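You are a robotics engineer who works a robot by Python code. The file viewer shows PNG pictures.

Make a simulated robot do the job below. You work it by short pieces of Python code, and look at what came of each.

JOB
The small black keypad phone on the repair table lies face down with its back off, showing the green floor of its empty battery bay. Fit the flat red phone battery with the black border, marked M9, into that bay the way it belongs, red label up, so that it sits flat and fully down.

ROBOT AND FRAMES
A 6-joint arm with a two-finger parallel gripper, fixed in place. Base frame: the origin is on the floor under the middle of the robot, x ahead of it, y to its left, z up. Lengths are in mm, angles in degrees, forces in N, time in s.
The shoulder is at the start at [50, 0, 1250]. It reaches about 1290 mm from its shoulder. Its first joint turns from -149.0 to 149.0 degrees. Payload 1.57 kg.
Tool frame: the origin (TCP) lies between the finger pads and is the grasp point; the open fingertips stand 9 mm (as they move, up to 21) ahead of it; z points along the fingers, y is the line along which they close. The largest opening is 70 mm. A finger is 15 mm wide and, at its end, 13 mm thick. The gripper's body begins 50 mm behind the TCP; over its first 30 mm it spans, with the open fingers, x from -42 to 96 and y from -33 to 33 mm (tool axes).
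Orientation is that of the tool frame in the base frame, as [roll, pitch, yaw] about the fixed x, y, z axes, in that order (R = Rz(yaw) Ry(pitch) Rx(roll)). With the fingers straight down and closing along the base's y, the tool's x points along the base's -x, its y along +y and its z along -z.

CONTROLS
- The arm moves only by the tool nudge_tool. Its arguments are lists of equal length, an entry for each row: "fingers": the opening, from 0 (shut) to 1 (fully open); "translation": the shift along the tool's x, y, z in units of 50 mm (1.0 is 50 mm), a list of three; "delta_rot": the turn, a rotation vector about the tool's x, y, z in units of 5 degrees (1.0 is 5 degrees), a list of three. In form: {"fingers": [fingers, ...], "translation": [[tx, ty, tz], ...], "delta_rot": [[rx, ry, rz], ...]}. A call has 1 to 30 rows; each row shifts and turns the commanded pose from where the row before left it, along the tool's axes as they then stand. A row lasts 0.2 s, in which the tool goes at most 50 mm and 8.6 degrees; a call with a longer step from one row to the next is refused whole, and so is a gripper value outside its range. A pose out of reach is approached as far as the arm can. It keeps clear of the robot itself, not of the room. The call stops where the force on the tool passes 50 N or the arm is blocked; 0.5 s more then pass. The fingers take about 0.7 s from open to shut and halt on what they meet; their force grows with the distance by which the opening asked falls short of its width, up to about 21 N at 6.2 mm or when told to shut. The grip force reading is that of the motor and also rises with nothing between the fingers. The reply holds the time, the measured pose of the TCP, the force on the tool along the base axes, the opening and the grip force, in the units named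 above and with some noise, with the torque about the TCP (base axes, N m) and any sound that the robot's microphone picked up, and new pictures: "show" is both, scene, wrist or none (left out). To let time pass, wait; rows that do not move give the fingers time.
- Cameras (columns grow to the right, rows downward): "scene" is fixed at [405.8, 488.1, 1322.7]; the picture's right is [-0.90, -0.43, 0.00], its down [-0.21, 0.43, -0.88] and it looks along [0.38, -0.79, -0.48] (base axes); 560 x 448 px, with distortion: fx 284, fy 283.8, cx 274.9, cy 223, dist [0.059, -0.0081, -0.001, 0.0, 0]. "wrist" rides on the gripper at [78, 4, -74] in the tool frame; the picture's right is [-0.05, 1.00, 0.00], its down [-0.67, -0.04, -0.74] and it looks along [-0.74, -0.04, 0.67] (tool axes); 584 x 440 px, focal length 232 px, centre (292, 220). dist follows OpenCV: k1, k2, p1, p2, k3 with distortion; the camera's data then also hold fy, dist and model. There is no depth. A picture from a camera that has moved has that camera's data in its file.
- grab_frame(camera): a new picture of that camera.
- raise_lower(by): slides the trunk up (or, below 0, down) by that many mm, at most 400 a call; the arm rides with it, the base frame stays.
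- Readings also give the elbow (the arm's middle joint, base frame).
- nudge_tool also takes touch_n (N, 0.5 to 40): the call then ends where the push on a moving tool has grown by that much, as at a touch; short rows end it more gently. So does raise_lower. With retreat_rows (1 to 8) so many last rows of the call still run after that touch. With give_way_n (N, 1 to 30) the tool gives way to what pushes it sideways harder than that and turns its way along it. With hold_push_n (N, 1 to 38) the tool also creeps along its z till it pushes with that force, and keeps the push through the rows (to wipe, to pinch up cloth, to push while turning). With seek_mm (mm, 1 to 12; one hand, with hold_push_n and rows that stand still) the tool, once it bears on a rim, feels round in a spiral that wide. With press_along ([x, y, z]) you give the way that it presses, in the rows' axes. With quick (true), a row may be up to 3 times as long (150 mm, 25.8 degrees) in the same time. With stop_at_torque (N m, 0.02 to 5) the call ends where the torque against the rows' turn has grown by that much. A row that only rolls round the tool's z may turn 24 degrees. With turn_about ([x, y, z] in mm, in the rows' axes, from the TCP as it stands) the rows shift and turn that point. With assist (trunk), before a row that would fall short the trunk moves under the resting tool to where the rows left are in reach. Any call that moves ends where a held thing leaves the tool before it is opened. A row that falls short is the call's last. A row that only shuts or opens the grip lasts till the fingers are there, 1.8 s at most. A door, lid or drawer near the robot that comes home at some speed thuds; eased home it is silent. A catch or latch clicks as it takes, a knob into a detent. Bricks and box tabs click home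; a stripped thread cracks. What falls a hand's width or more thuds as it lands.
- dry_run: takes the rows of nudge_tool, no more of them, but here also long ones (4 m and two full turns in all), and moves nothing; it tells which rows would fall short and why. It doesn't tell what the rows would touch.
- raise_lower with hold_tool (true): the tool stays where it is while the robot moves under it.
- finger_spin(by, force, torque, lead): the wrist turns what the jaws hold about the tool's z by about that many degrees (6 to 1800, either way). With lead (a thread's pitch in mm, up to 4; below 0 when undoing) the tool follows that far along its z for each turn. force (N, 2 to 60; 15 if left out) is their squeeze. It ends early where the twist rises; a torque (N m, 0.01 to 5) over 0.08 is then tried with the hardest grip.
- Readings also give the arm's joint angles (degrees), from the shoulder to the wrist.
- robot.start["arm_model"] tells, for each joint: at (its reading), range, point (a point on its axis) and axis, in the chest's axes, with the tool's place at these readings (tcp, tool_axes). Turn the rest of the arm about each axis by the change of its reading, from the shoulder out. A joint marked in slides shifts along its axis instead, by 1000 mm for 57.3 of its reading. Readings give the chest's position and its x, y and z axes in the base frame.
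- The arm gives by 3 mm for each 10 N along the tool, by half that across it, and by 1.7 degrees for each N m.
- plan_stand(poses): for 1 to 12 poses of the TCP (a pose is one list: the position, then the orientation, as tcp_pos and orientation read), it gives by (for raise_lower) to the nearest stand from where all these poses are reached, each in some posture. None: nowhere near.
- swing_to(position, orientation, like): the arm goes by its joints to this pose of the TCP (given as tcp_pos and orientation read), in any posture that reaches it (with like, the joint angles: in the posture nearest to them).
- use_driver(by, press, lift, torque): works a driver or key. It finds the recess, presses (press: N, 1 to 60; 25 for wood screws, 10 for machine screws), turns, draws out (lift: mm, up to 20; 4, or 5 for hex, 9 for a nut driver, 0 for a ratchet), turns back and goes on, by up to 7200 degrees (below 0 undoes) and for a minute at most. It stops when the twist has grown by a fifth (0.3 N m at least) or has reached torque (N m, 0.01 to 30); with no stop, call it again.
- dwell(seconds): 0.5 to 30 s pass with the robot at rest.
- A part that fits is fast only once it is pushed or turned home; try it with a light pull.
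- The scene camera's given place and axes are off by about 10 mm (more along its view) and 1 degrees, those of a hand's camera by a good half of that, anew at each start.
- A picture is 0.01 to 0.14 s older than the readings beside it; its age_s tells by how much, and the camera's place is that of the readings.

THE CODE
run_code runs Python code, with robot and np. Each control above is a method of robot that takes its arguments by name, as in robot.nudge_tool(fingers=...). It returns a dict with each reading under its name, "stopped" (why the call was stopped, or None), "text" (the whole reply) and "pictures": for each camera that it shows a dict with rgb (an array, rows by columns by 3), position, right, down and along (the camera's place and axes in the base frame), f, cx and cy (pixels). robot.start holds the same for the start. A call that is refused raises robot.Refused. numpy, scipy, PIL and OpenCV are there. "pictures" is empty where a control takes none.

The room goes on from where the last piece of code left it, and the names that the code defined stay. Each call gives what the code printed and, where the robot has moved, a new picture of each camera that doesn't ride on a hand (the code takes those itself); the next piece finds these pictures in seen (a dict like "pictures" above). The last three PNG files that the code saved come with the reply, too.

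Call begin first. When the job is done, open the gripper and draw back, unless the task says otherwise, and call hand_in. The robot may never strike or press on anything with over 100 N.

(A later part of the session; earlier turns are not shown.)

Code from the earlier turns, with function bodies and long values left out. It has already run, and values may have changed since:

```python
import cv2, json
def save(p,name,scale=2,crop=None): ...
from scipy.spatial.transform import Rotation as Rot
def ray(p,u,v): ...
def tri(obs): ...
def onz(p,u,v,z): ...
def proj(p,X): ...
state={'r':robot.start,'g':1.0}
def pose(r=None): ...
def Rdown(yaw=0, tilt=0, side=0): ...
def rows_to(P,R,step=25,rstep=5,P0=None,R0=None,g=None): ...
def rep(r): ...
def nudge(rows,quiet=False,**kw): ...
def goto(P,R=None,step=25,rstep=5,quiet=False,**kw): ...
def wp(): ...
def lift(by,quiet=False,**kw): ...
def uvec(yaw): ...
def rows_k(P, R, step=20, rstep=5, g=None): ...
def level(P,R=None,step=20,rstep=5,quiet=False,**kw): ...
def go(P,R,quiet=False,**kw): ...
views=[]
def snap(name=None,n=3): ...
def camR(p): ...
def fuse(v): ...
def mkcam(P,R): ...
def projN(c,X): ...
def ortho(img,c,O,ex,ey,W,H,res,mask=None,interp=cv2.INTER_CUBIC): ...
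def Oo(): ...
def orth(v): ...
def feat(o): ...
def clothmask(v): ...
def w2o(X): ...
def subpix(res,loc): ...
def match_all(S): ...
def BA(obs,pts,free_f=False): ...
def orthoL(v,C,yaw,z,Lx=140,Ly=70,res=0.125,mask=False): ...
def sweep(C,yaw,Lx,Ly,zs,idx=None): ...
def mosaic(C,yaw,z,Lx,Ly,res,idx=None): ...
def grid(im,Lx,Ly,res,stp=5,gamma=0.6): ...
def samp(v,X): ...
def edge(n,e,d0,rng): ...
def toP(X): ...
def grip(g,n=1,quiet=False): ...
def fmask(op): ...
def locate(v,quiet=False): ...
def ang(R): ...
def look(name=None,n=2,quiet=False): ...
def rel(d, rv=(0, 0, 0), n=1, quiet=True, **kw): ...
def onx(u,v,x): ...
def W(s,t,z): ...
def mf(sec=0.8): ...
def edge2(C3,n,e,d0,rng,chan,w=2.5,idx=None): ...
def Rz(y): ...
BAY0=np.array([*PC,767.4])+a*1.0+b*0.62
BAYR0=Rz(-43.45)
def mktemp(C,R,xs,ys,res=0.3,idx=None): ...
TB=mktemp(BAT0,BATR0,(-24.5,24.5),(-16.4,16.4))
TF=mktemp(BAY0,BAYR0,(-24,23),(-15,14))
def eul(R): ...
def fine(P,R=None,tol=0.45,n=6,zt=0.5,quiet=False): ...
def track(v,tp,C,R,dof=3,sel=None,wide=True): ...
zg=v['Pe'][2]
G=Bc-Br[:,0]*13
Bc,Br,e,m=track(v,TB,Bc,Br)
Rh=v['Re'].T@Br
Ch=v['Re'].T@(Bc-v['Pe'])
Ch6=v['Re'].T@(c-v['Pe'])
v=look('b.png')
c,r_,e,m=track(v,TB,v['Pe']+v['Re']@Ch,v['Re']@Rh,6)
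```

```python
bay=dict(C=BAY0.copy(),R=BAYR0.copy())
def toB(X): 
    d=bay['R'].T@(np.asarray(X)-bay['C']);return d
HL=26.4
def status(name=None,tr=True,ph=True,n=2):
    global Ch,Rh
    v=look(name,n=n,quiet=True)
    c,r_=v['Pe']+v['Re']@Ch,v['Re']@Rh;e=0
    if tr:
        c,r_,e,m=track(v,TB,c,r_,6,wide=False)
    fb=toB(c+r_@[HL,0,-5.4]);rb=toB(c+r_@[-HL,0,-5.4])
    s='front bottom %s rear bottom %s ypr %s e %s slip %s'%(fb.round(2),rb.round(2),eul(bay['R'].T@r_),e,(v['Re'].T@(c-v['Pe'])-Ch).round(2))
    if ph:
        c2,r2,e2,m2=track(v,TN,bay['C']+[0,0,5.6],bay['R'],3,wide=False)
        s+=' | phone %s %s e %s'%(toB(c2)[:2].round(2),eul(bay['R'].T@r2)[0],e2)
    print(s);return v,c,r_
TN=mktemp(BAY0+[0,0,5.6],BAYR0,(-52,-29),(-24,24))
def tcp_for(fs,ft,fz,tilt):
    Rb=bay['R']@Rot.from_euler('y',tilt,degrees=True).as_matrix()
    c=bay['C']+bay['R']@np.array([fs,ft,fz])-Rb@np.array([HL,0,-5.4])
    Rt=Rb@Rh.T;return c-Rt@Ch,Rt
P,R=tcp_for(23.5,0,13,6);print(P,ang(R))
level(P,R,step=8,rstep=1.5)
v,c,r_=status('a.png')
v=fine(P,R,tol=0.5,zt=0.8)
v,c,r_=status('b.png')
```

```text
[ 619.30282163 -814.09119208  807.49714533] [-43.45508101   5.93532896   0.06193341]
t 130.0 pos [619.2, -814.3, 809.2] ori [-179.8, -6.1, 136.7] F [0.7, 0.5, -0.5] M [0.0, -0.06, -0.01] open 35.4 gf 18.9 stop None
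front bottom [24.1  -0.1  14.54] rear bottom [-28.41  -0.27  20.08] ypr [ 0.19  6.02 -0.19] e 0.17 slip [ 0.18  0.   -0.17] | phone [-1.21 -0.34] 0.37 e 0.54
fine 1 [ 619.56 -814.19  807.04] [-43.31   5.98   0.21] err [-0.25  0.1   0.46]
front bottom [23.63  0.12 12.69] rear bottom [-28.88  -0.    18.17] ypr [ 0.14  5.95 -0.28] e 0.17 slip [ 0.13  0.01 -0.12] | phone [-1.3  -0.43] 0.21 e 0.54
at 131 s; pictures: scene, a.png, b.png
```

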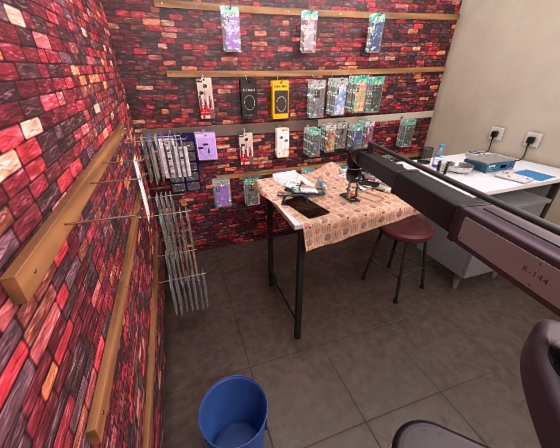

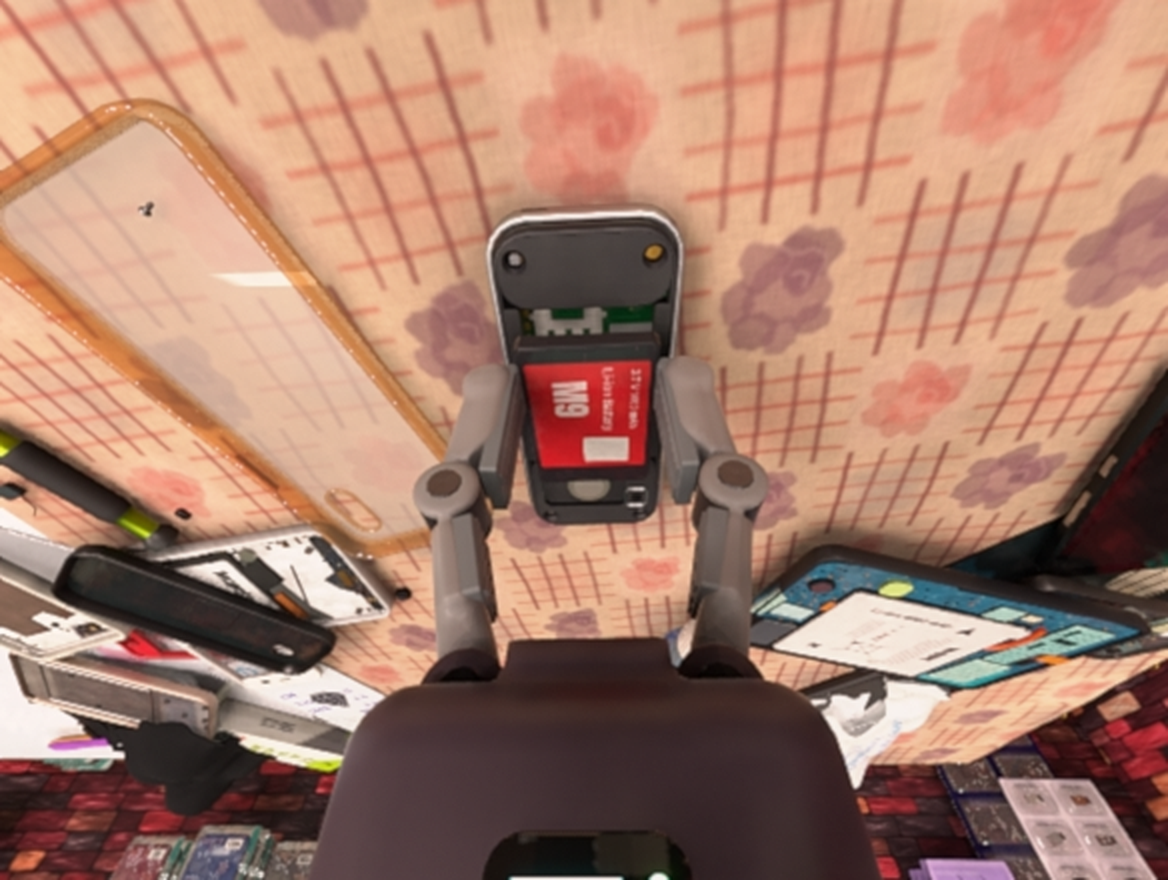

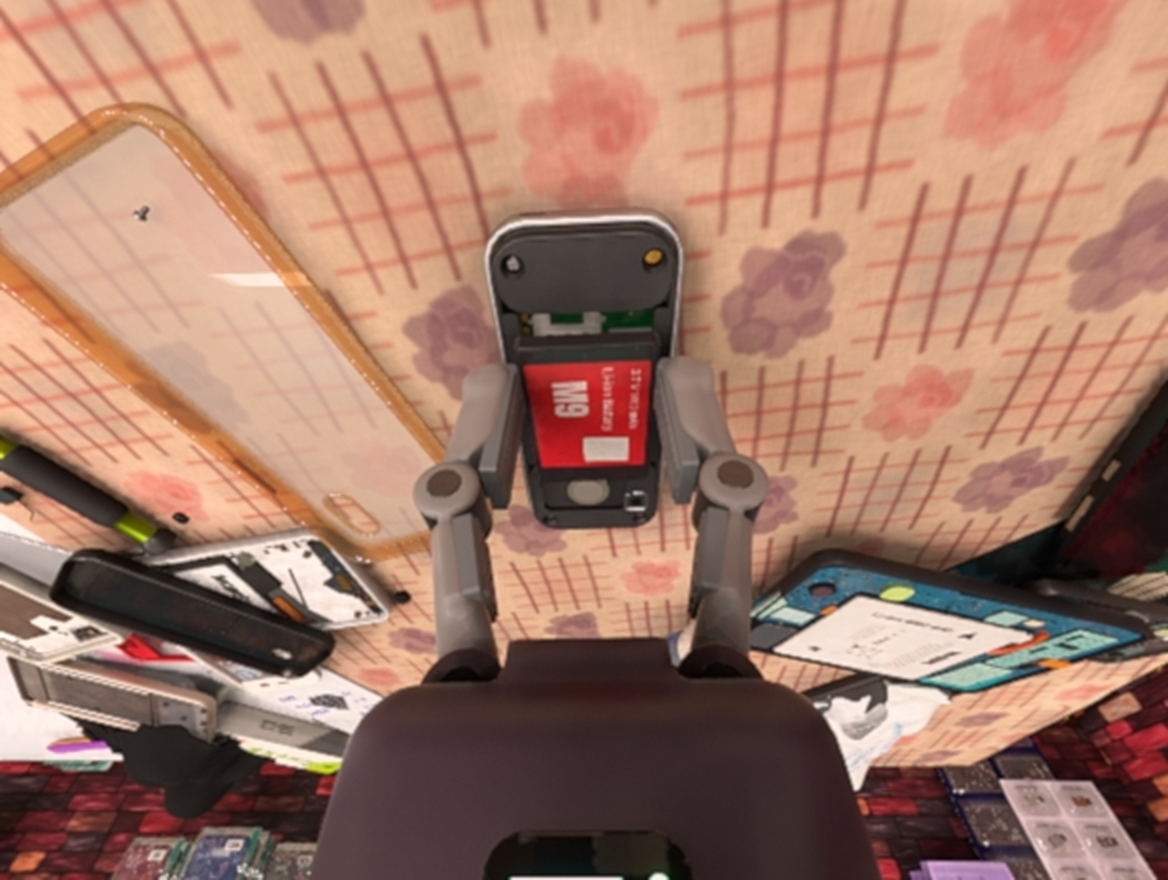

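```python
def temp1(v,C,R,xs,ys,res=0.3):
    X,Y=np.meshgrid(np.arange(xs[0],xs[1],res),np.arange(ys[0],ys[1],res));Q=np.stack([X,Y,0*X],-1)
    return dict(Q=Q,T=samp(v,C+Q@R.T)[0])
for i in (0,13,14,19):
    c2,r2,e2,m2=track(v,temp1(views[i],BAY0+[0,0,5.],BAYR0,(-52,-29),(-24,24)),BAY0+[0,0,5.],BAYR0,3,wide=False);print(i,toB(c2).round(2),eul(BAYR0.T@r2),e2)
TN=temp1(v,BAY0+[0,0,5.6],BAYR0,(-52,-29),(-24,24))
f0=mf(2);print(f0)
lift(-5.5,quiet=True)
print((mf()-f0).round(2));v,c,r_=status('a.png')
```

```text
0 [-0.69 -1.21  5.  ] [-0.63  0.    0.  ] 0.41
13 [-1.09 -0.58  5.  ] [-0.09  0.    0.  ] 0.29
14 [-0.56 -0.48  5.  ] [-0.1  0.   0. ] 0.23
19 [-0.67 -1.12  5.  ] [-0.43  0.    0.  ] 0.39
[-0.16 -0.02 -0.19]
[ 0.15 -0.01 -0.22]
front bottom [ 2.354e+01 -2.000e-02  7.340e+00] rear bottom [-28.97  -0.16  12.83] ypr [ 0.15  5.97 -0.24] e 0.18 slip [ 0.17  0.01 -0.15] | phone [-0.05  0.02] -0.02 e 0.08
at 135 s; pictures: scene, a.png
```

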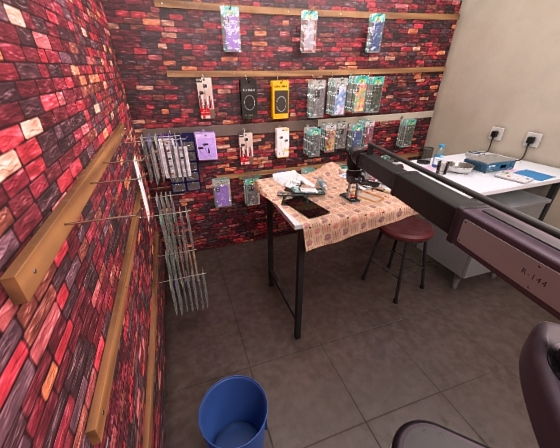

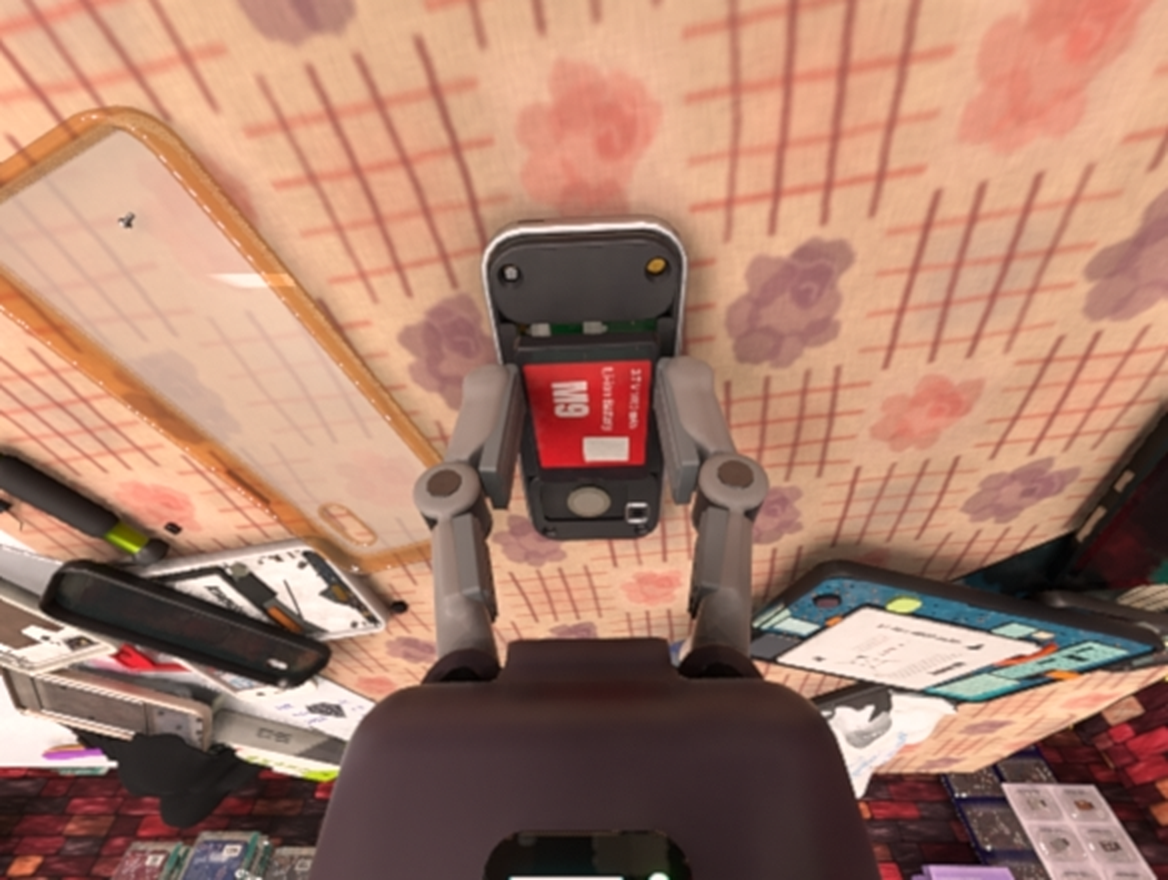

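```python
TSp=mktemp(BAY0+[0,0,5.4],BAYR0,(33,52),(-12,9))
c2,r2,e2,m2=track(v,TSp,BAY0+[0,0,5.4],BAYR0,3,wide=False);print('speaker',toB(c2+r2@[42,-1.5,0]).round(2)-[42,-1.5,0],eul(BAYR0.T@r2),e2,m2)
ims=[grid(orthoL(vv,BAY0,-43.45,773,130,56,0.11),130,56,0.11) for vv in (views[14],v)]
for im in ims:
    for t_ in (-18,18): y=int(round((28-t_)/0.11));cv2.line(im,(250,y),(950,y),(0,255,255),1)
    for s_ in (-27.6,27.6): x=int(round((65+s_)/0.11));cv2.line(im,(x,30),(x,480),(0,255,255),1)
save(np.vstack(ims),'a.png',1)
```

```text
speaker [-0.09 -0.06  5.4 ] [5.68 0.   0.  ] 0.24 1.0
at 135 s; pictures: a.png
```

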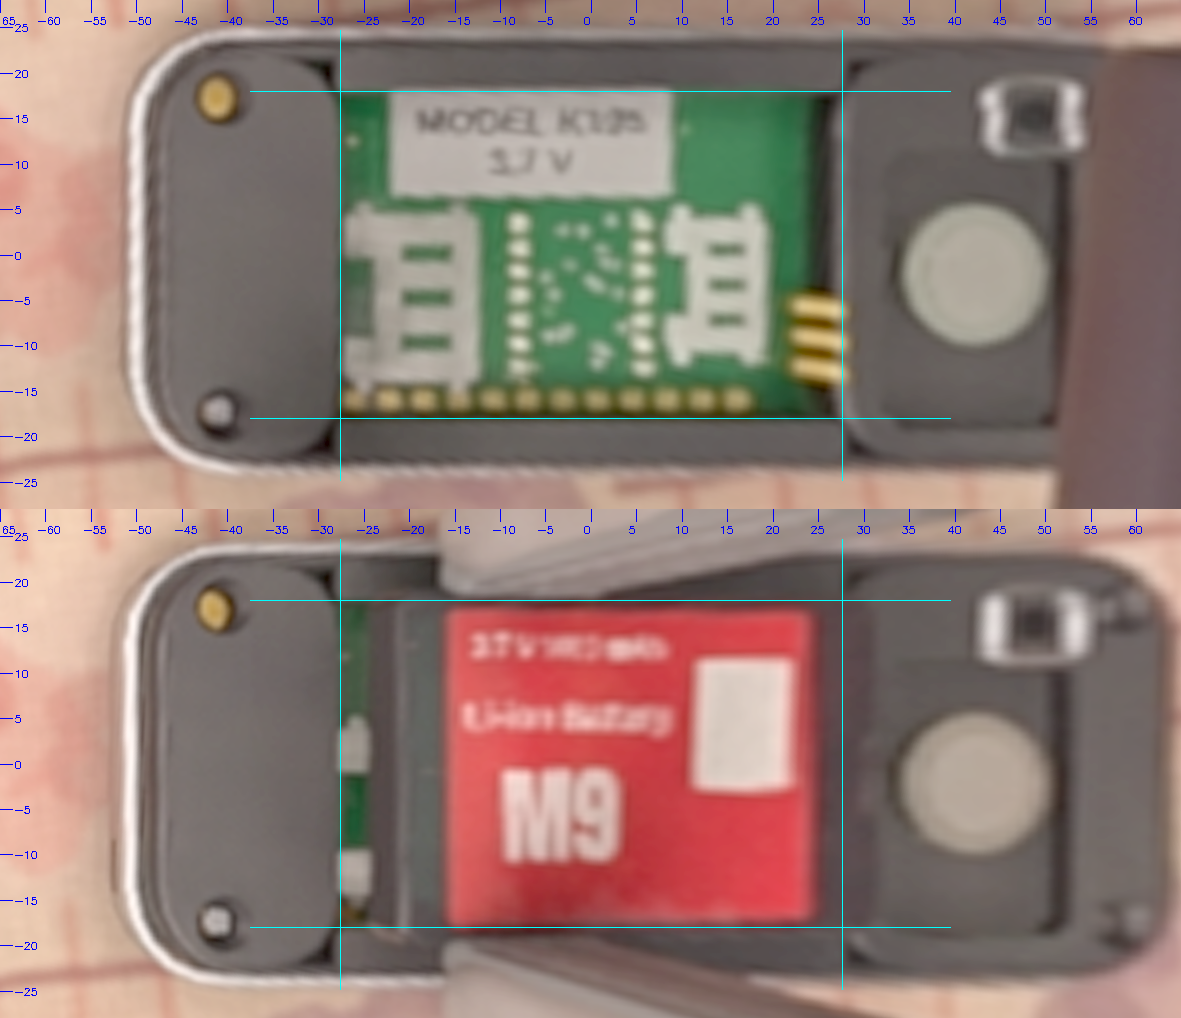

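```python
for i in range(9):
    lift(-1,quiet=True)
    f=mf()-f0;print(f.round(2),end=' ');v,c,r_=status(n=1)
    fb=toB(c+r_@[HL,0,-5.4])
    if f[2]>0.9 or fb[2]<1.4:break
save(v,'a.png',5,(200,90,390,290))
```

```text
[0.1  0.33 0.01] front bottom [23.55 -0.09  6.16] rear bottom [-28.96  -0.22  11.61] ypr [ 0.15  5.92 -0.22] e 0.18 slip [ 0.1   0.01 -0.08] | phone [-0.09  0.04] -0.01 e 0.09
[-0.06  0.04 -0.02] front bottom [23.5  -0.13  4.99] rear bottom [-29.01  -0.28  10.45] ypr [ 0.16  5.94 -0.21] e 0.18 slip [ 0.12  0.01 -0.1 ] | phone [-0.11  0.01] -0.03 e 0.1
[ 0.14  0.16 -0.15] front bottom [23.51 -0.16  4.98] rear bottom [-29.01  -0.3   10.43] ypr [ 0.15  5.92 -0.25] e 0.18 slip [ 0.1   0.01 -0.08] | phone [-0.12  0.01] -0.04 e 0.1
[-0.06 -0.06  0.16] front bottom [23.51 -0.23  3.79] rear bottom [-29.01  -0.37   9.27] ypr [ 0.15  5.95 -0.2 ] e 0.18 slip [ 0.14  0.   -0.11] | phone [-0.1   0.05] 0.02 e 0.1
[ 0.16 -0.2   0.34] front bottom [23.48 -0.32  2.63] rear bottom [-29.03  -0.43   8.1 ] ypr [ 0.12  5.95 -0.21] e 0.18 slip [ 0.13  0.   -0.1 ] | phone [-0.13 -0.  ] -0.01 e 0.09
[ 0.39 -0.24  0.08] front bottom [23.51 -0.35  1.42] rear bottom [-29.02  -0.47   6.84] ypr [ 0.13  5.89 -0.21] e 0.18 slip [ 0.08  0.   -0.05] | phone [-0.16  0.03] 0.02 e 0.11
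[0.68 0.15 1.9 ] front bottom [23.57  0.42  0.46] rear bottom [-28.95   0.29   5.94] ypr [ 0.14  5.96 -0.12] e 0.18 slip [ 0.16  0.   -0.12] | phone [-0.18  0.06] -0.0 e 0.11
at 144 s; pictures: scene, a.png
```

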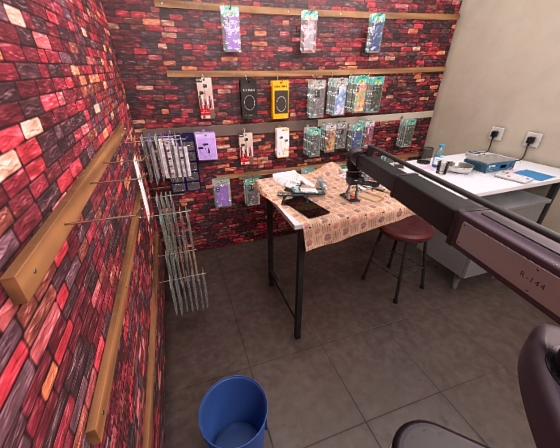

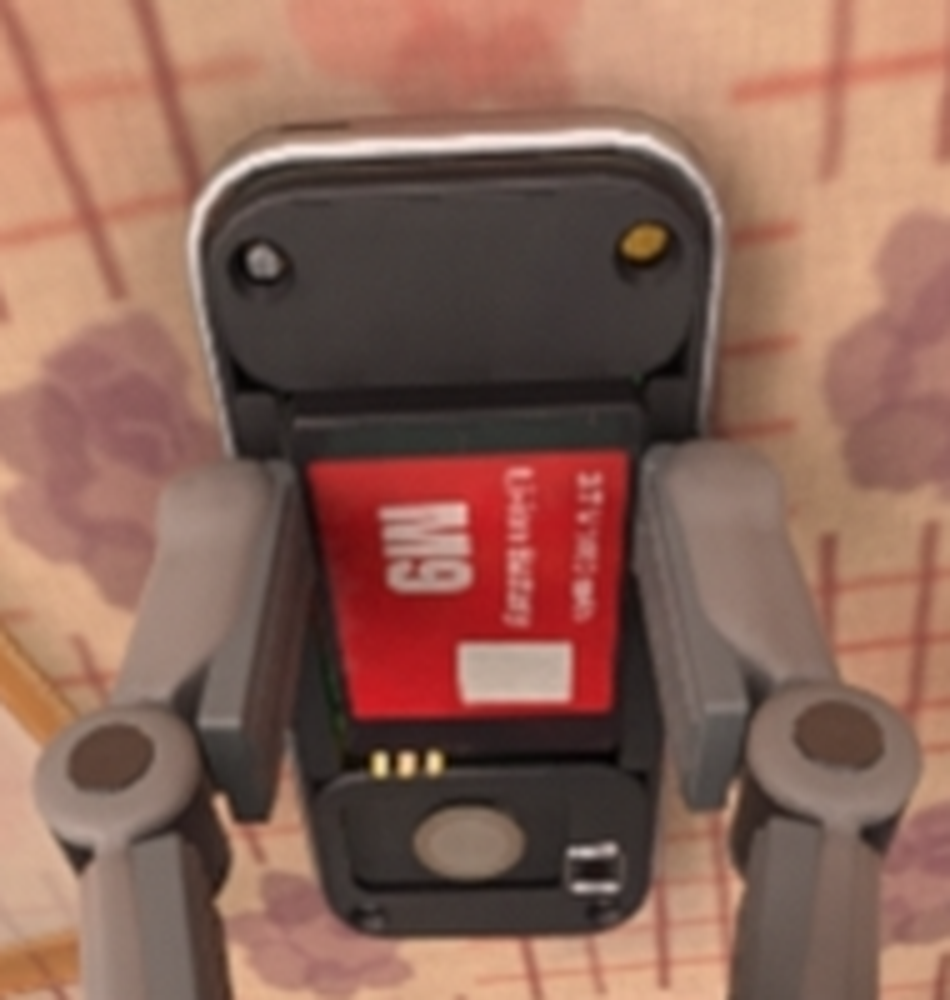

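```python
lift(1,quiet=True)
f=mf(1.2)-f0;print(f.round(2),end=' ');v,c,r_=status(n=1)
a,b=bay['R'][:,0],bay['R'][:,1]
for i in range(8):
    fb=toB(c+r_@[HL,0,-5.4])
    if fb[0]>25.9:break
    rel(a*0.7-b*np.clip(fb[1],-0.5,0.5)*0.5)
    f=mf(1.2)-f0;print((bay['R'].T@f).round(2),end=' ');v,c,r_=status(n=1)
    c2,r2,e2,m2=track(v,TN,bay['C']+[0,0,5.6],bay['R'],3,wide=False)
    if toB(c2)[0]>0.35 or np.linalg.norm(f)>2.5:break
save(v,'a.png',5,(200,90,390,290))
```

```text
[0.33 0.15 0.09] front bottom [23.59  0.29  1.27] rear bottom [-28.93   0.17   6.73] ypr [ 0.13  5.93 -0.2 ] e 0.18 slip [ 0.14  0.   -0.1 ] | phone [-0.16  0.05] 0.0 e 0.11
[0.98 0.64 6.04] front bottom [ 2.351e+01 -1.690e+00  1.000e-02] rear bottom [-28.98  -2.18   5.68] ypr [0.54 6.17 0.19] e 0.18 slip [ 0.82 -2.15  2.48] | phone [-0.78 -1.47] 0.6 e 0.15
at 148 s; pictures: scene, a.png
```

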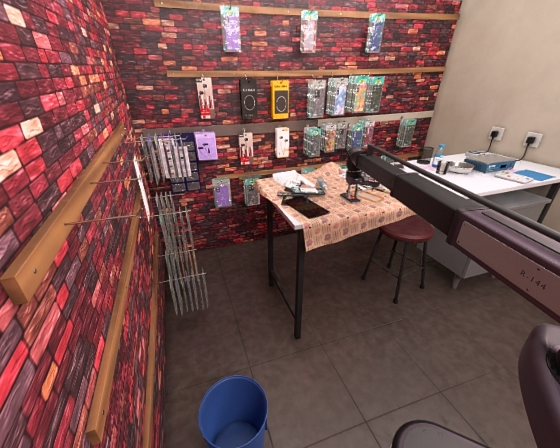

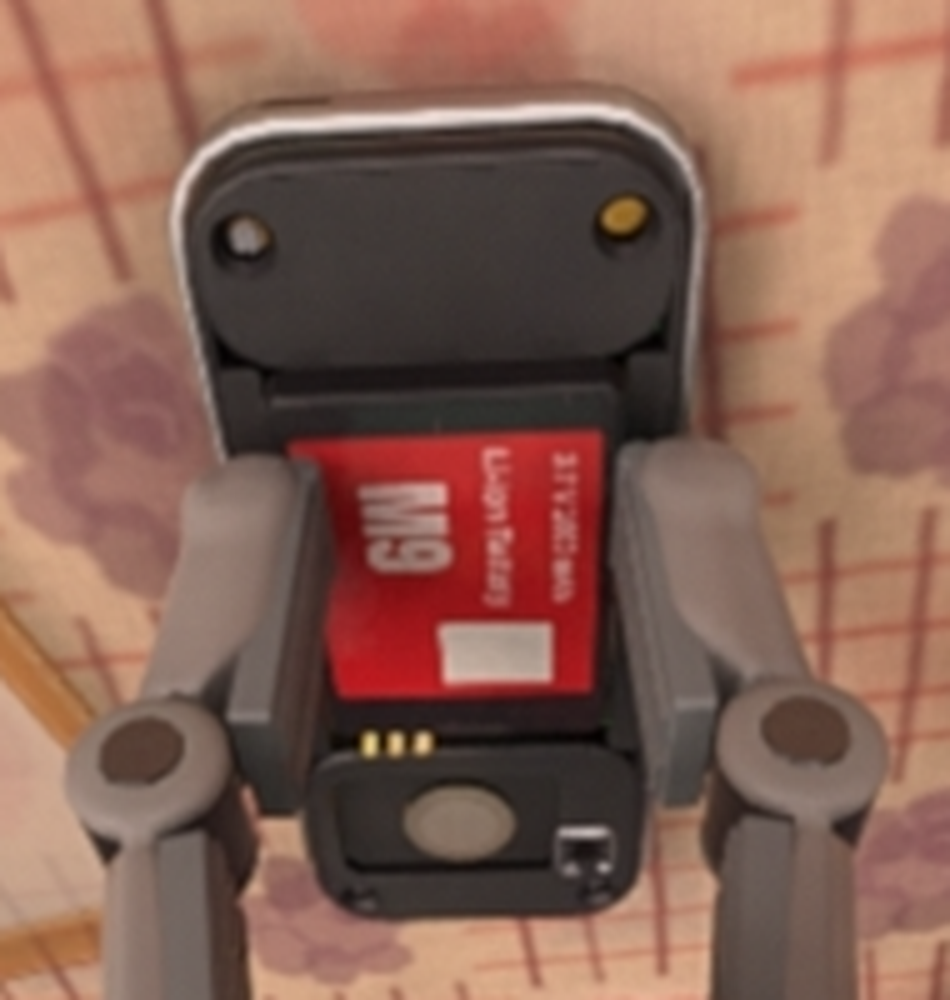

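```python
print(state['r']['text']);print(v['Pe'].round(2))
Bc,Br=c.copy(),r_.copy()
lift(5)
v=look('a.png')
lift(12)
v=look(n=4)
def phone(v):
    c2,r2,e2,m2=track(v,TN,bay['C']+[0,0,5.6],bay['R'],3,wide=False)
    c3,r3,e3,m3=track(v,TSp,c2-[0,0,0.2],r2,3,wide=False)
    p_n=c2+r2@[-41,0,0];p_s=c3+r3@[42,-1.5,0]
    yaw=np.degrees(np.arctan2(*(p_s-p_n)[1::-1])-np.arctan2(-1.5,83));R=Rz(yaw)
    C=(p_n+p_s)/2-R@[0.5,-0.75,0];C[2]=767.4
    bay['C'],bay['R']=C,R
    print('phone',(BAYR0.T@(C-BAY0)).round(2),round(yaw,2),'e',e2,e3,'len',np.linalg.norm((p_s-p_n)[:2]).round(2))
def batt(v):
    global Bc,Br
    Bc,Br,e,m=track(v,TB,Bc,Br,6)
    print('batt front bottom',toB(Bc+Br@[HL,0,-5.4]).round(2),'rear bottom',toB(Bc+Br@[-HL,0,-5.4]).round(2),'ypr',eul(bay['R'].T@Br),'e',e,m)
phone(v);batt(v)
save(v,'b.png',5,(200,70,390,270))
```

```text
clock: 148.2
tcp_pos: [620.7, -814.4, 798.2]
orientation: [-179.7, -6.0, 136.8]
ft_force: [-0.1, -0.3, 5.0]
mean force: [0.99, -0.23, 5.85]
moment: [-0.08, 0.07, -0.02]
opening: 29.4
grip_force: 0.7
joint angles: [54.7, 0.0, 15.3, 15.3, -1.6, -95.8, -11.6]
elbow: [577.0, -747.2, 983.0]
trunk travel left (down, up): [-476.0, 494.0]
chest position: [-0.7, 0.6, 981.2]
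chest axes: [[1.0, 0.0, 0.0005], [0.0, 1.0, -0.0003], [-0.0005, 0.0003, 1.0]]
[ 620.3  -814.64  796.94]
t 148.8 pos [619.7, -814.8, 800.5] ori [-179.6, -6.1, 136.8] F [-1.1, 0.1, 0.1] M [-0.01, -0.01, 0.0] open 28.4 gf 0.1 stop None
  loc [ 620.18 -814.53  801.13] yaw/tilt/side [-43.19   5.96   0.29] n 292 rms 0.032 read-loc [-0.5 -0.3 -0.6]
t 149.6 pos [621.5, -814.9, 811.8] ori [-179.6, -6.1, 136.8] F [0.3, -0.1, -0.3] M [0.01, 0.02, -0.01] open 28.4 gf 0.0 stop None
  loc [ 621.04 -814.29  812.89] yaw/tilt/side [-43.18   5.97   0.24] n 304 rms 0.026 read-loc [ 0.5 -0.6 -1.1]
phone [-0.66 -1.61  0.  ] -43.08 e 0.15 0.17 len 82.82
batt front bottom [23.76 -0.21  0.37] rear bottom [-28.7   -0.28   6.34] ypr [ 0.08  6.5  -0.01] e 0.17 0.82
at 150 s; pictures: scene, a.png, b.png
```

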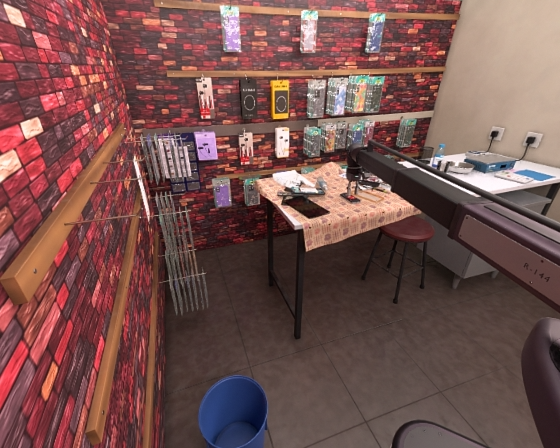

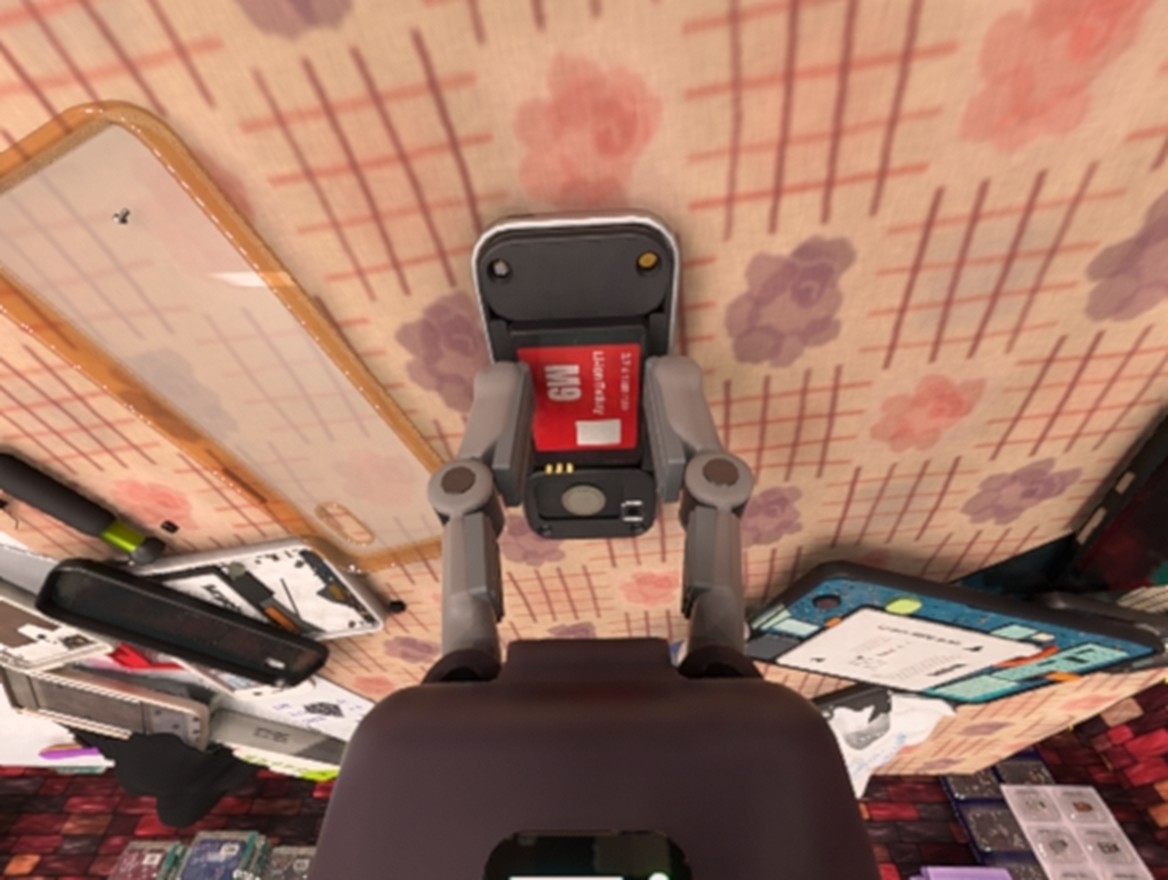

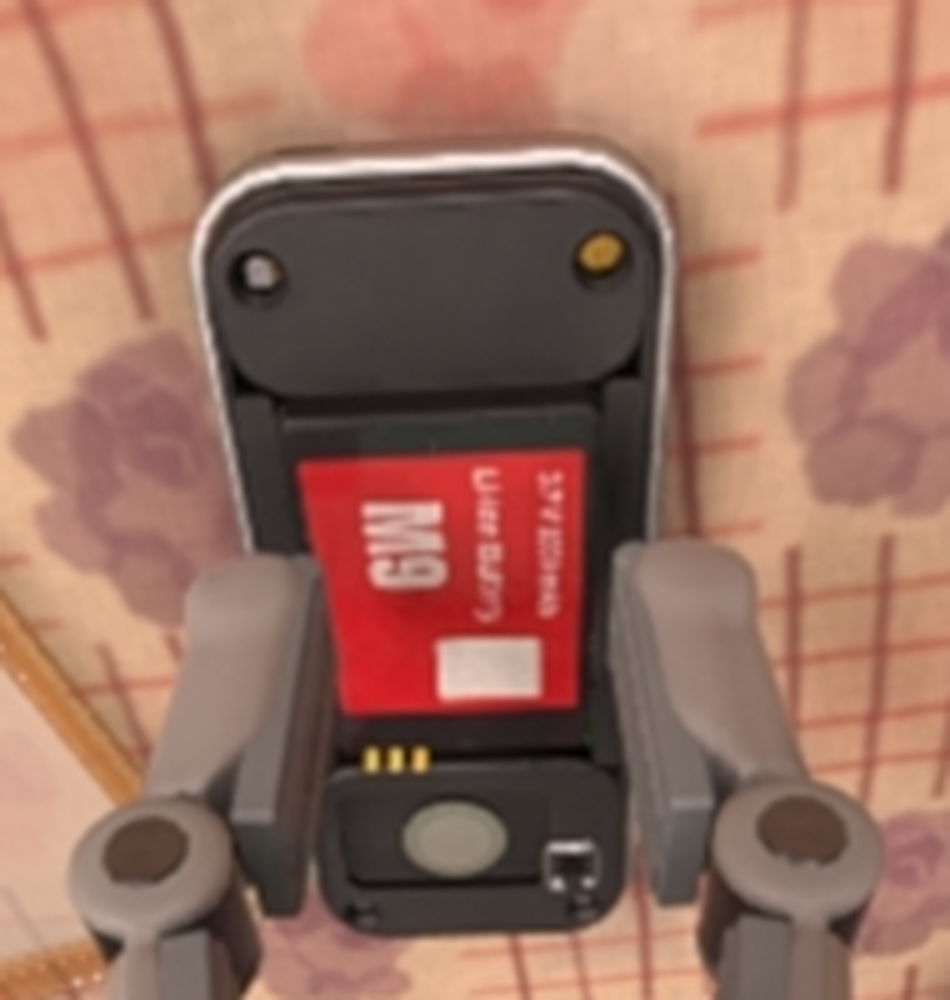

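```python
def Wb(s,t,z): return bay['C']+bay['R']@np.array([s,t,z],float)
def byaw(): return eul(bay['R'])[0]
lift(8)
grip(60/70)
go(Wb(-1.5,-4,45),Rdown(byaw()-90))
v=look('a.png',n=4)
batt(v)
ims=orthoL(v,bay['C'],byaw(),773,130,56,0.11)
save(grid(ims,130,56,0.11),'b.png',1)
```

```text
t 150.3 pos [621.1, -814.1, 821.7] ori [-179.6, -6.1, 136.8] F [0.9, -0.5, -0.1] M [-0.01, -0.02, -0.01] open 28.4 gf 0.1 stop None
t 151.1 pos [621.1, -814.1, 821.3] ori [-179.6, -6.1, 136.8] F [0.1, -0.1, -0.2] M [0.01, 0.0, 0.01] open 59.6 gf 0.1 stop None
t 155.9 pos [622.6, -826.8, 812.5] ori [-179.9, 0.0, 46.8] F [0.6, -1.7, -0.2] M [-0.01, -0.02, 0.02] open 59.6 gf 0.0 stop None
  loc [ 623.43 -826.97  811.93] yaw/tilt/side [-1.332e+02  1.900e-01 -6.000e-02] n 264 rms 0.046 read-loc [-0.8  0.2  0.6]
batt front bottom [24.1  -0.51 -0.39] rear bottom [-28.37  -0.5    5.49] ypr [-0.02  6.4  -0.32] e 0.17 1.0
at 156 s; pictures: scene, a.png, b.png
```

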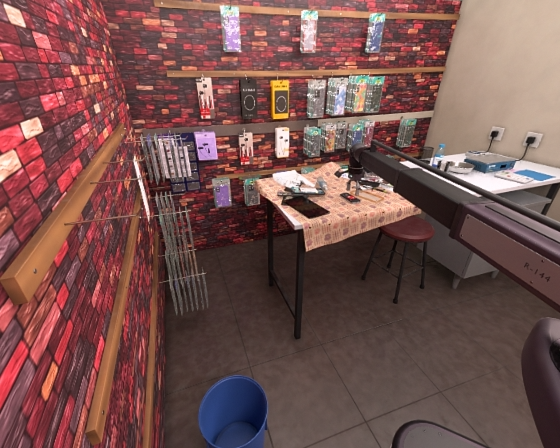

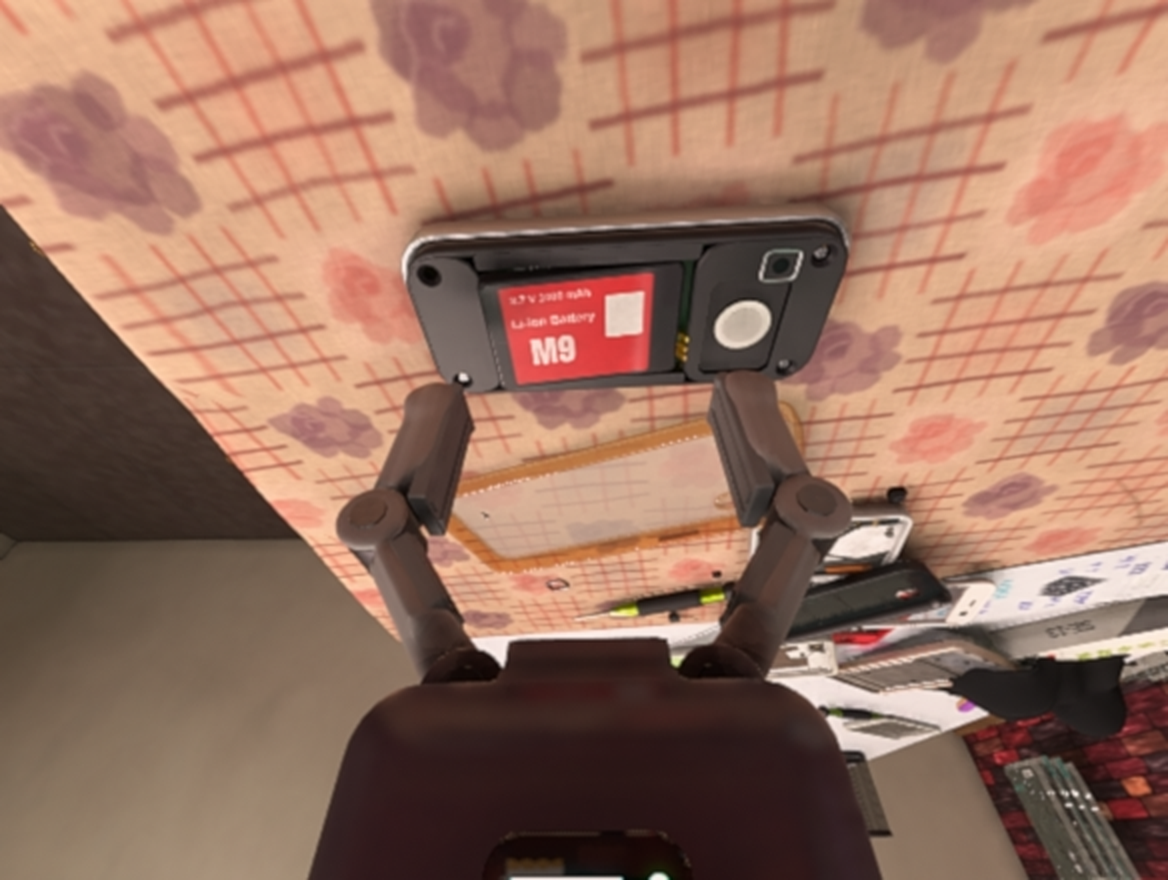

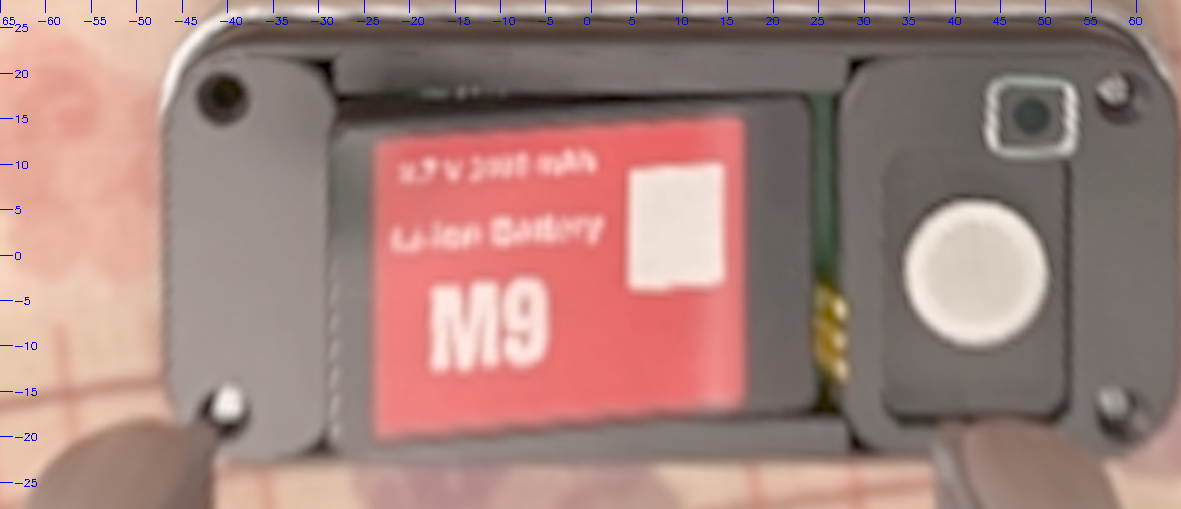

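```python
f0=mf(2)
v=fine(Wb(-2.0,-3,30),Rdown(byaw()-90),tol=0.7,zt=1)
v=fine(Wb(-2.0,-3,22.4),None,tol=1.0,zt=0.6)
print((bay['R'].T@(mf(1.2)-f0)).round(2),toB(v['Pe']).round(2))
v=look(n=4)
batt(v)
TR=temp1(v,bay['C']+[0,0,5.6],bay['R'],(-46,60),(10,25))
def phone2(v,upd=True):
    c2,r2,e2,m2=track(v,TR,bay['C']+[0,0,5.6],bay['R'],3,wide=False,sel=lambda Q:(Q[...,1]>19)|(Q[...,0]>30)|(Q[...,0]<-33))
    print('phone moved',toB(c2)[:2].round(2),eul(bay['R'].T@r2)[0],'e',e2,end=' | ')
    d=toB(c2)[:2]
    if upd: bay['C']=c2-[0,0,5.6];bay['R']=r2
    return d
save(v,'a.png',4.5,(170,120,430,280))
```

```text
fine 1 [ 623.18 -824.52  797.32] [-1.3316e+02  1.8000e-01 -1.0000e-01] err [ 0.37 -0.47  0.08]
fine 1 [ 623.11 -824.65  789.75] [-1.3317e+02  2.0000e-01 -8.0000e-02] err [ 0.45 -0.34  0.05]
[-0.04  0.19  0.02] [-2.56 -3.06 22.35]
  loc [ 623.05 -824.57  790.17] yaw/tilt/side [-1.3317e+02  1.9000e-01 -9.0000e-02] n 228 rms 0.05 read-loc [-0.7  1.4 -0.7]
batt front bottom [24.08 -0.6  -0.49] rear bottom [-28.4   -0.71   5.3 ] ypr [ 0.12  6.3  -0.16] e 0.17 1.0
at 161 s; pictures: scene, a.png
```

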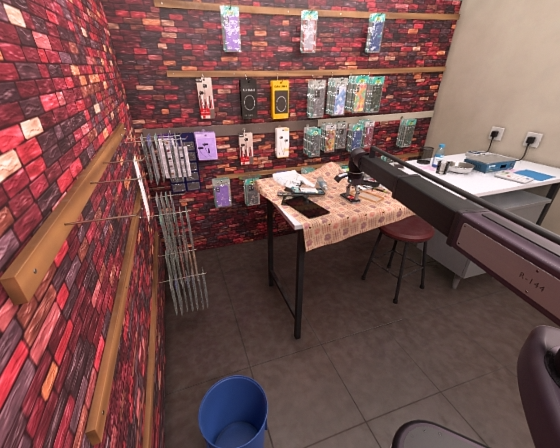

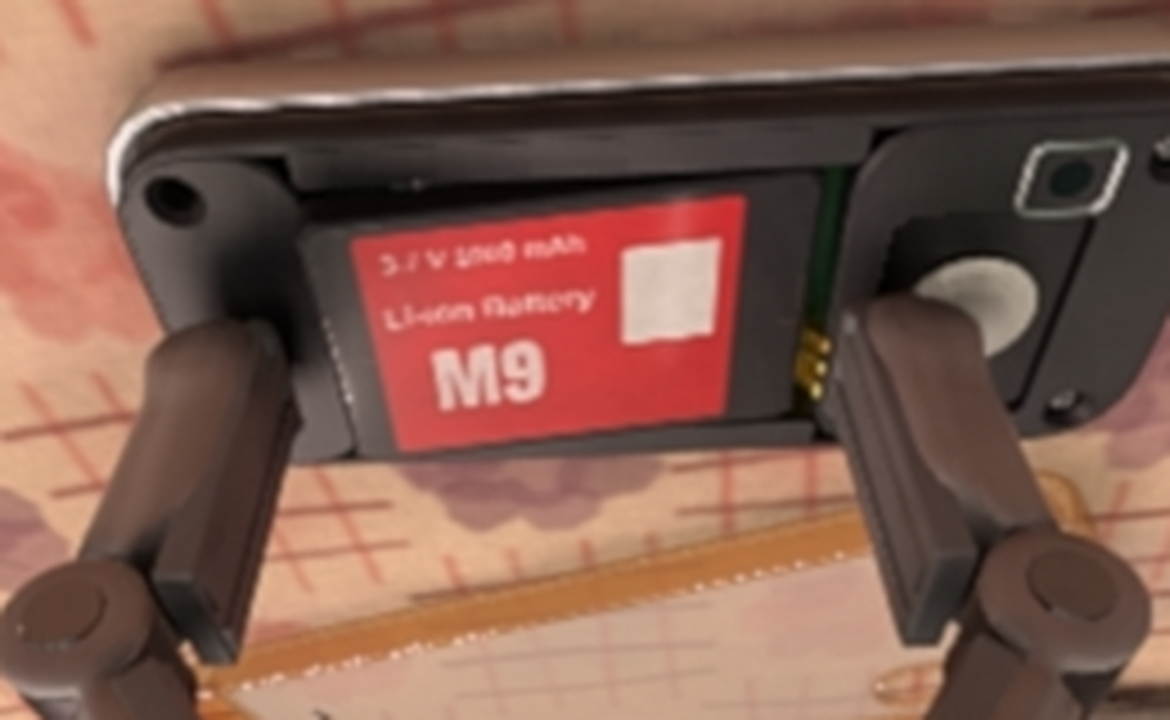

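```python
def chk(name=None):
    f=bay['R'].T@(mf(1.2)-f0);v=look(quiet=True,n=2)
    print('F',f.round(2),'tcp',toB(v['Pe']).round(2),'open',state['r']['opening'],end=' | ');d=phone2(v);batt(v)
    s=[l for l in state['r']['text'].split('\n') if 'sound' in l or 'heard' in l]
    if s:print(s)
    if name: save(v,name,4.5,(170,120,430,280))
    return v,f,d
lift(-1,quiet=True);v,f,d=chk()
tot=0
for i in range(9):
    r=rel(bay['R'][:,0]*0.9)
    s=[l for l in r['text'].split('\n') if 'sound' in l or 'heard' in l]
    if s:print(s)
    v,f,d=chk('a.png');tot+=d[0]
    rb=toB(Bc+Br@[-HL,0,-5.4])
    if tot>0.7 or rb[0]>-26.9 or rb[2]<4 or np.linalg.norm(f)>3:break
```

```text
F [-0.1   0.04  0.22] tcp [-2.7  -3.08 21.63] open 59.6 | phone moved [-0.01  0.02] 0.03 e 0.15 | batt front bottom [24.05 -0.61 -0.46] rear bottom [-28.44  -0.75   5.22] ypr [ 0.15  6.18 -0.08] e 0.18 1.0
F [-0.02 -0.17  0.06] tcp [-1.73 -3.49 21.63] open 59.6 | phone moved [ 0.05 -0.01] 0.02 e 0.16 | batt front bottom [24.06 -0.66 -0.51] rear bottom [-28.43  -0.73   5.22] ypr [ 0.07  6.24 -0.19] e 0.2 0.99
F [-0.23 -0.13  0.04] tcp [-1.48 -2.6  21.62] open 59.6 | phone moved [-0.04  0.01] -0.01 e 0.15 | batt front bottom [24.07 -0.66 -0.49] rear bottom [-28.44  -0.88   5.09] ypr [ 0.25  6.07 -0.2 ] e 0.21 0.99
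F [-0.35 -0.2  -0.07] tcp [-0.52 -2.98 21.64] open 59.6 | phone moved [ 0.03 -0.02] 0.02 e 0.13 | batt front bottom [24.03 -0.66 -0.5 ] rear bottom [-28.47  -0.82   5.09] ypr [ 0.18  6.07 -0.25] e 0.24 0.98
F [-0.01  0.04 -0.13] tcp [ 0.73 -2.47 21.66] open 59.6 | phone moved [ 0.03 -0.01] -0.01 e 0.13 | batt front bottom [24.   -0.67 -0.51] rear bottom [-28.49  -0.75   5.17] ypr [ 0.09  6.18 -0.18] e 0.27 0.96
F [ 0.02  0.2  -0.13] tcp [ 1.64 -2.86 21.64] open 59.6 | phone moved [0.   0.01] -0.01 e 0.14 | batt front bottom [24.   -0.58 -0.49] rear bottom [-28.47  -0.59   5.44] ypr [ 0.01  6.44 -0.12] e 0.25 0.93
F [-0.15 -0.31  0.15] tcp [ 2.5  -3.27 21.64] open 59.6 | phone moved [ 0.1  -0.04] 0.09 e 0.19 | batt front bottom [24.42 -0.66 -0.42] rear bottom [-28.05  -0.47   5.49] ypr [-0.21  6.43 -0.1 ] e 0.24 0.93
F [-0.04 -0.22  0.13] tcp [ 3.29 -3.65 21.67] open 59.6 | phone moved [ 0.89 -0.23] 0.09 e 0.16 | batt front bottom [24.41 -0.72 -0.39] rear bottom [-28.05  -0.5    5.52] ypr [-0.23  6.42 -0.03] e 0.23 0.93
at 174 s; pictures: scene, a.png
```

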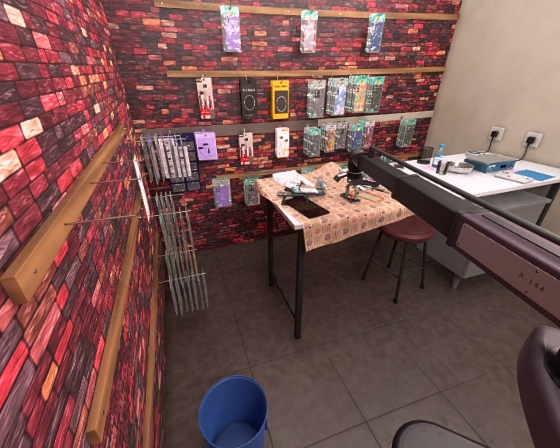

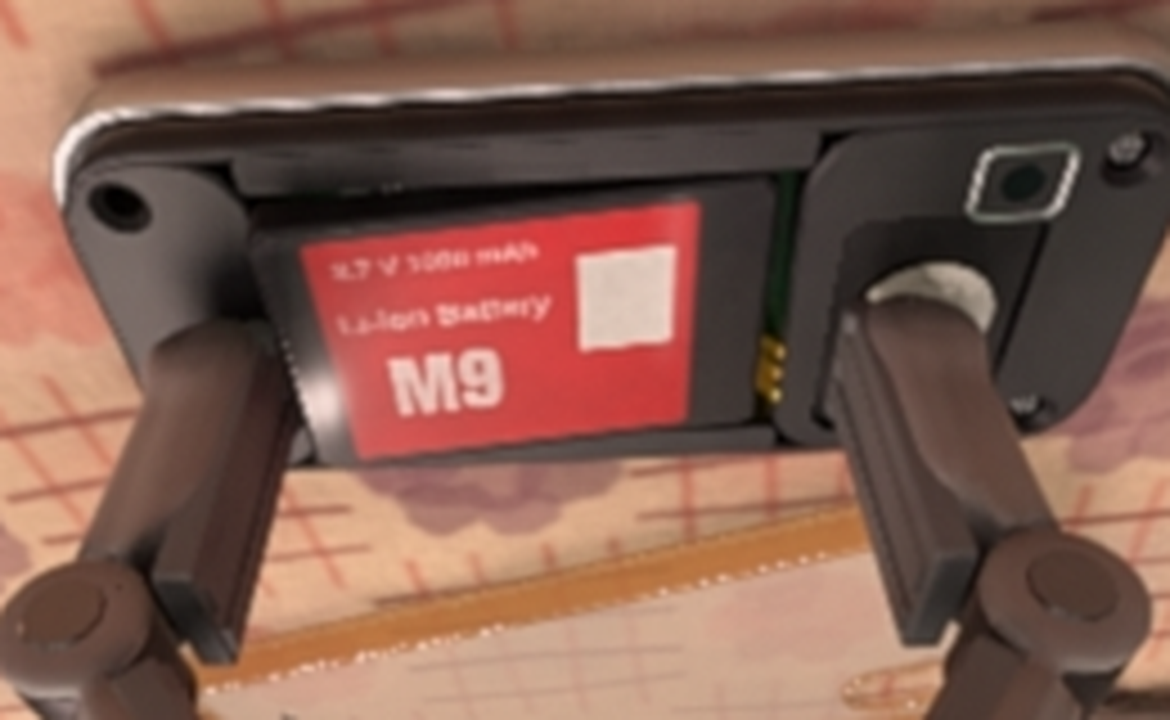

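```python
rel(-bay['R'][:,0]*1.2)
lift(2,quiet=True)
v=look()
P=v['Pe'].copy()
level(pose()[0],Rdown(byaw()-90,0,2.3),rstep=0.6)
v,f,d=chk();print(ang(v['Re']).round(2))
v=fine(Wb(2.0,-3.5,toB(v['Pe'])[2]),None,tol=0.6,zt=1)
v,f,d=chk()
for i in range(7):
    lift(-1,quiet=True);v,f,d=chk('a.png')
    if f[2]>2.5:break
print(ang(v['Re']).round(2),state['r']['moment'])
```

```text
loc [ 626.51 -828.27  791.09] yaw/tilt/side [-1.3317e+02  2.3000e-01 -9.0000e-02] n 244 rms 0.057 read-loc [1.1 0.8 0.1]
t 176.3 pos [627.8, -827.1, 791.1] ori [-178.1, -0.1, 47.3] F [0.9, 0.3, -0.2] M [0.0, 0.03, 0.03] open 59.6 gf 0.1 stop None
F [ 0.02 -0.08  0.16] tcp [ 1.83 -2.48 23.58] open 59.6 | phone moved [-0.04 -0.02] -0.02 e 0.16 | batt front bottom [24.43 -0.6  -0.31] rear bottom [-28.04  -0.42   5.6 ] ypr [-0.2   6.42 -0.  ] e 0.33 0.96
[-132.65    0.15    1.83]
fine 1 [ 626.44 -828.67  790.97] [-1.3267e+02  1.3000e-01  1.8500e+00] err [ 0.25 -0.33  0.01]
F [-0.09 -0.12 -0.13] tcp [ 1.54 -3.44 23.6 ] open 59.6 | phone moved [0.07 0.01] 0.0 e 0.17 | batt front bottom [24.43 -0.69 -0.36] rear bottom [-28.03  -0.45   5.57] ypr [-0.25  6.45 -0.06] e 0.32 0.97
F [ 0.02  0.04 -0.07] tcp [ 1.44 -3.51 22.43] open 59.6 | phone moved [ 0. -0.] -0.0 e 0.17 | batt front bottom [24.41 -0.64 -0.35] rear bottom [-28.06  -0.43   5.61] ypr [-0.23  6.49 -0.01] e 0.32 0.96
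F [-0.27 -0.1  -0.09] tcp [ 1.4  -3.52 21.29] open 59.6 | phone moved [-0.04 -0.01] 0.01 e 0.16 | batt front bottom [24.43 -0.7  -0.35] rear bottom [-28.04  -0.4    5.58] ypr [-0.33  6.45 -0.05] e 0.31 0.96
F [-0.45  0.12  2.57] tcp [ 1.15 -3.54 20.42] open 60.2 | phone moved [-0.04  0.06] 0.01 e 0.18 | batt front bottom [24.43 -0.77 -0.57] rear bottom [-28.04  -0.56   5.31] ypr [-0.24  6.4  -0.01] e 0.31 0.97
[-132.66    0.15    1.64] [-0.06, -0.05, 0.01]
at 185 s; pictures: scene, a.png
```

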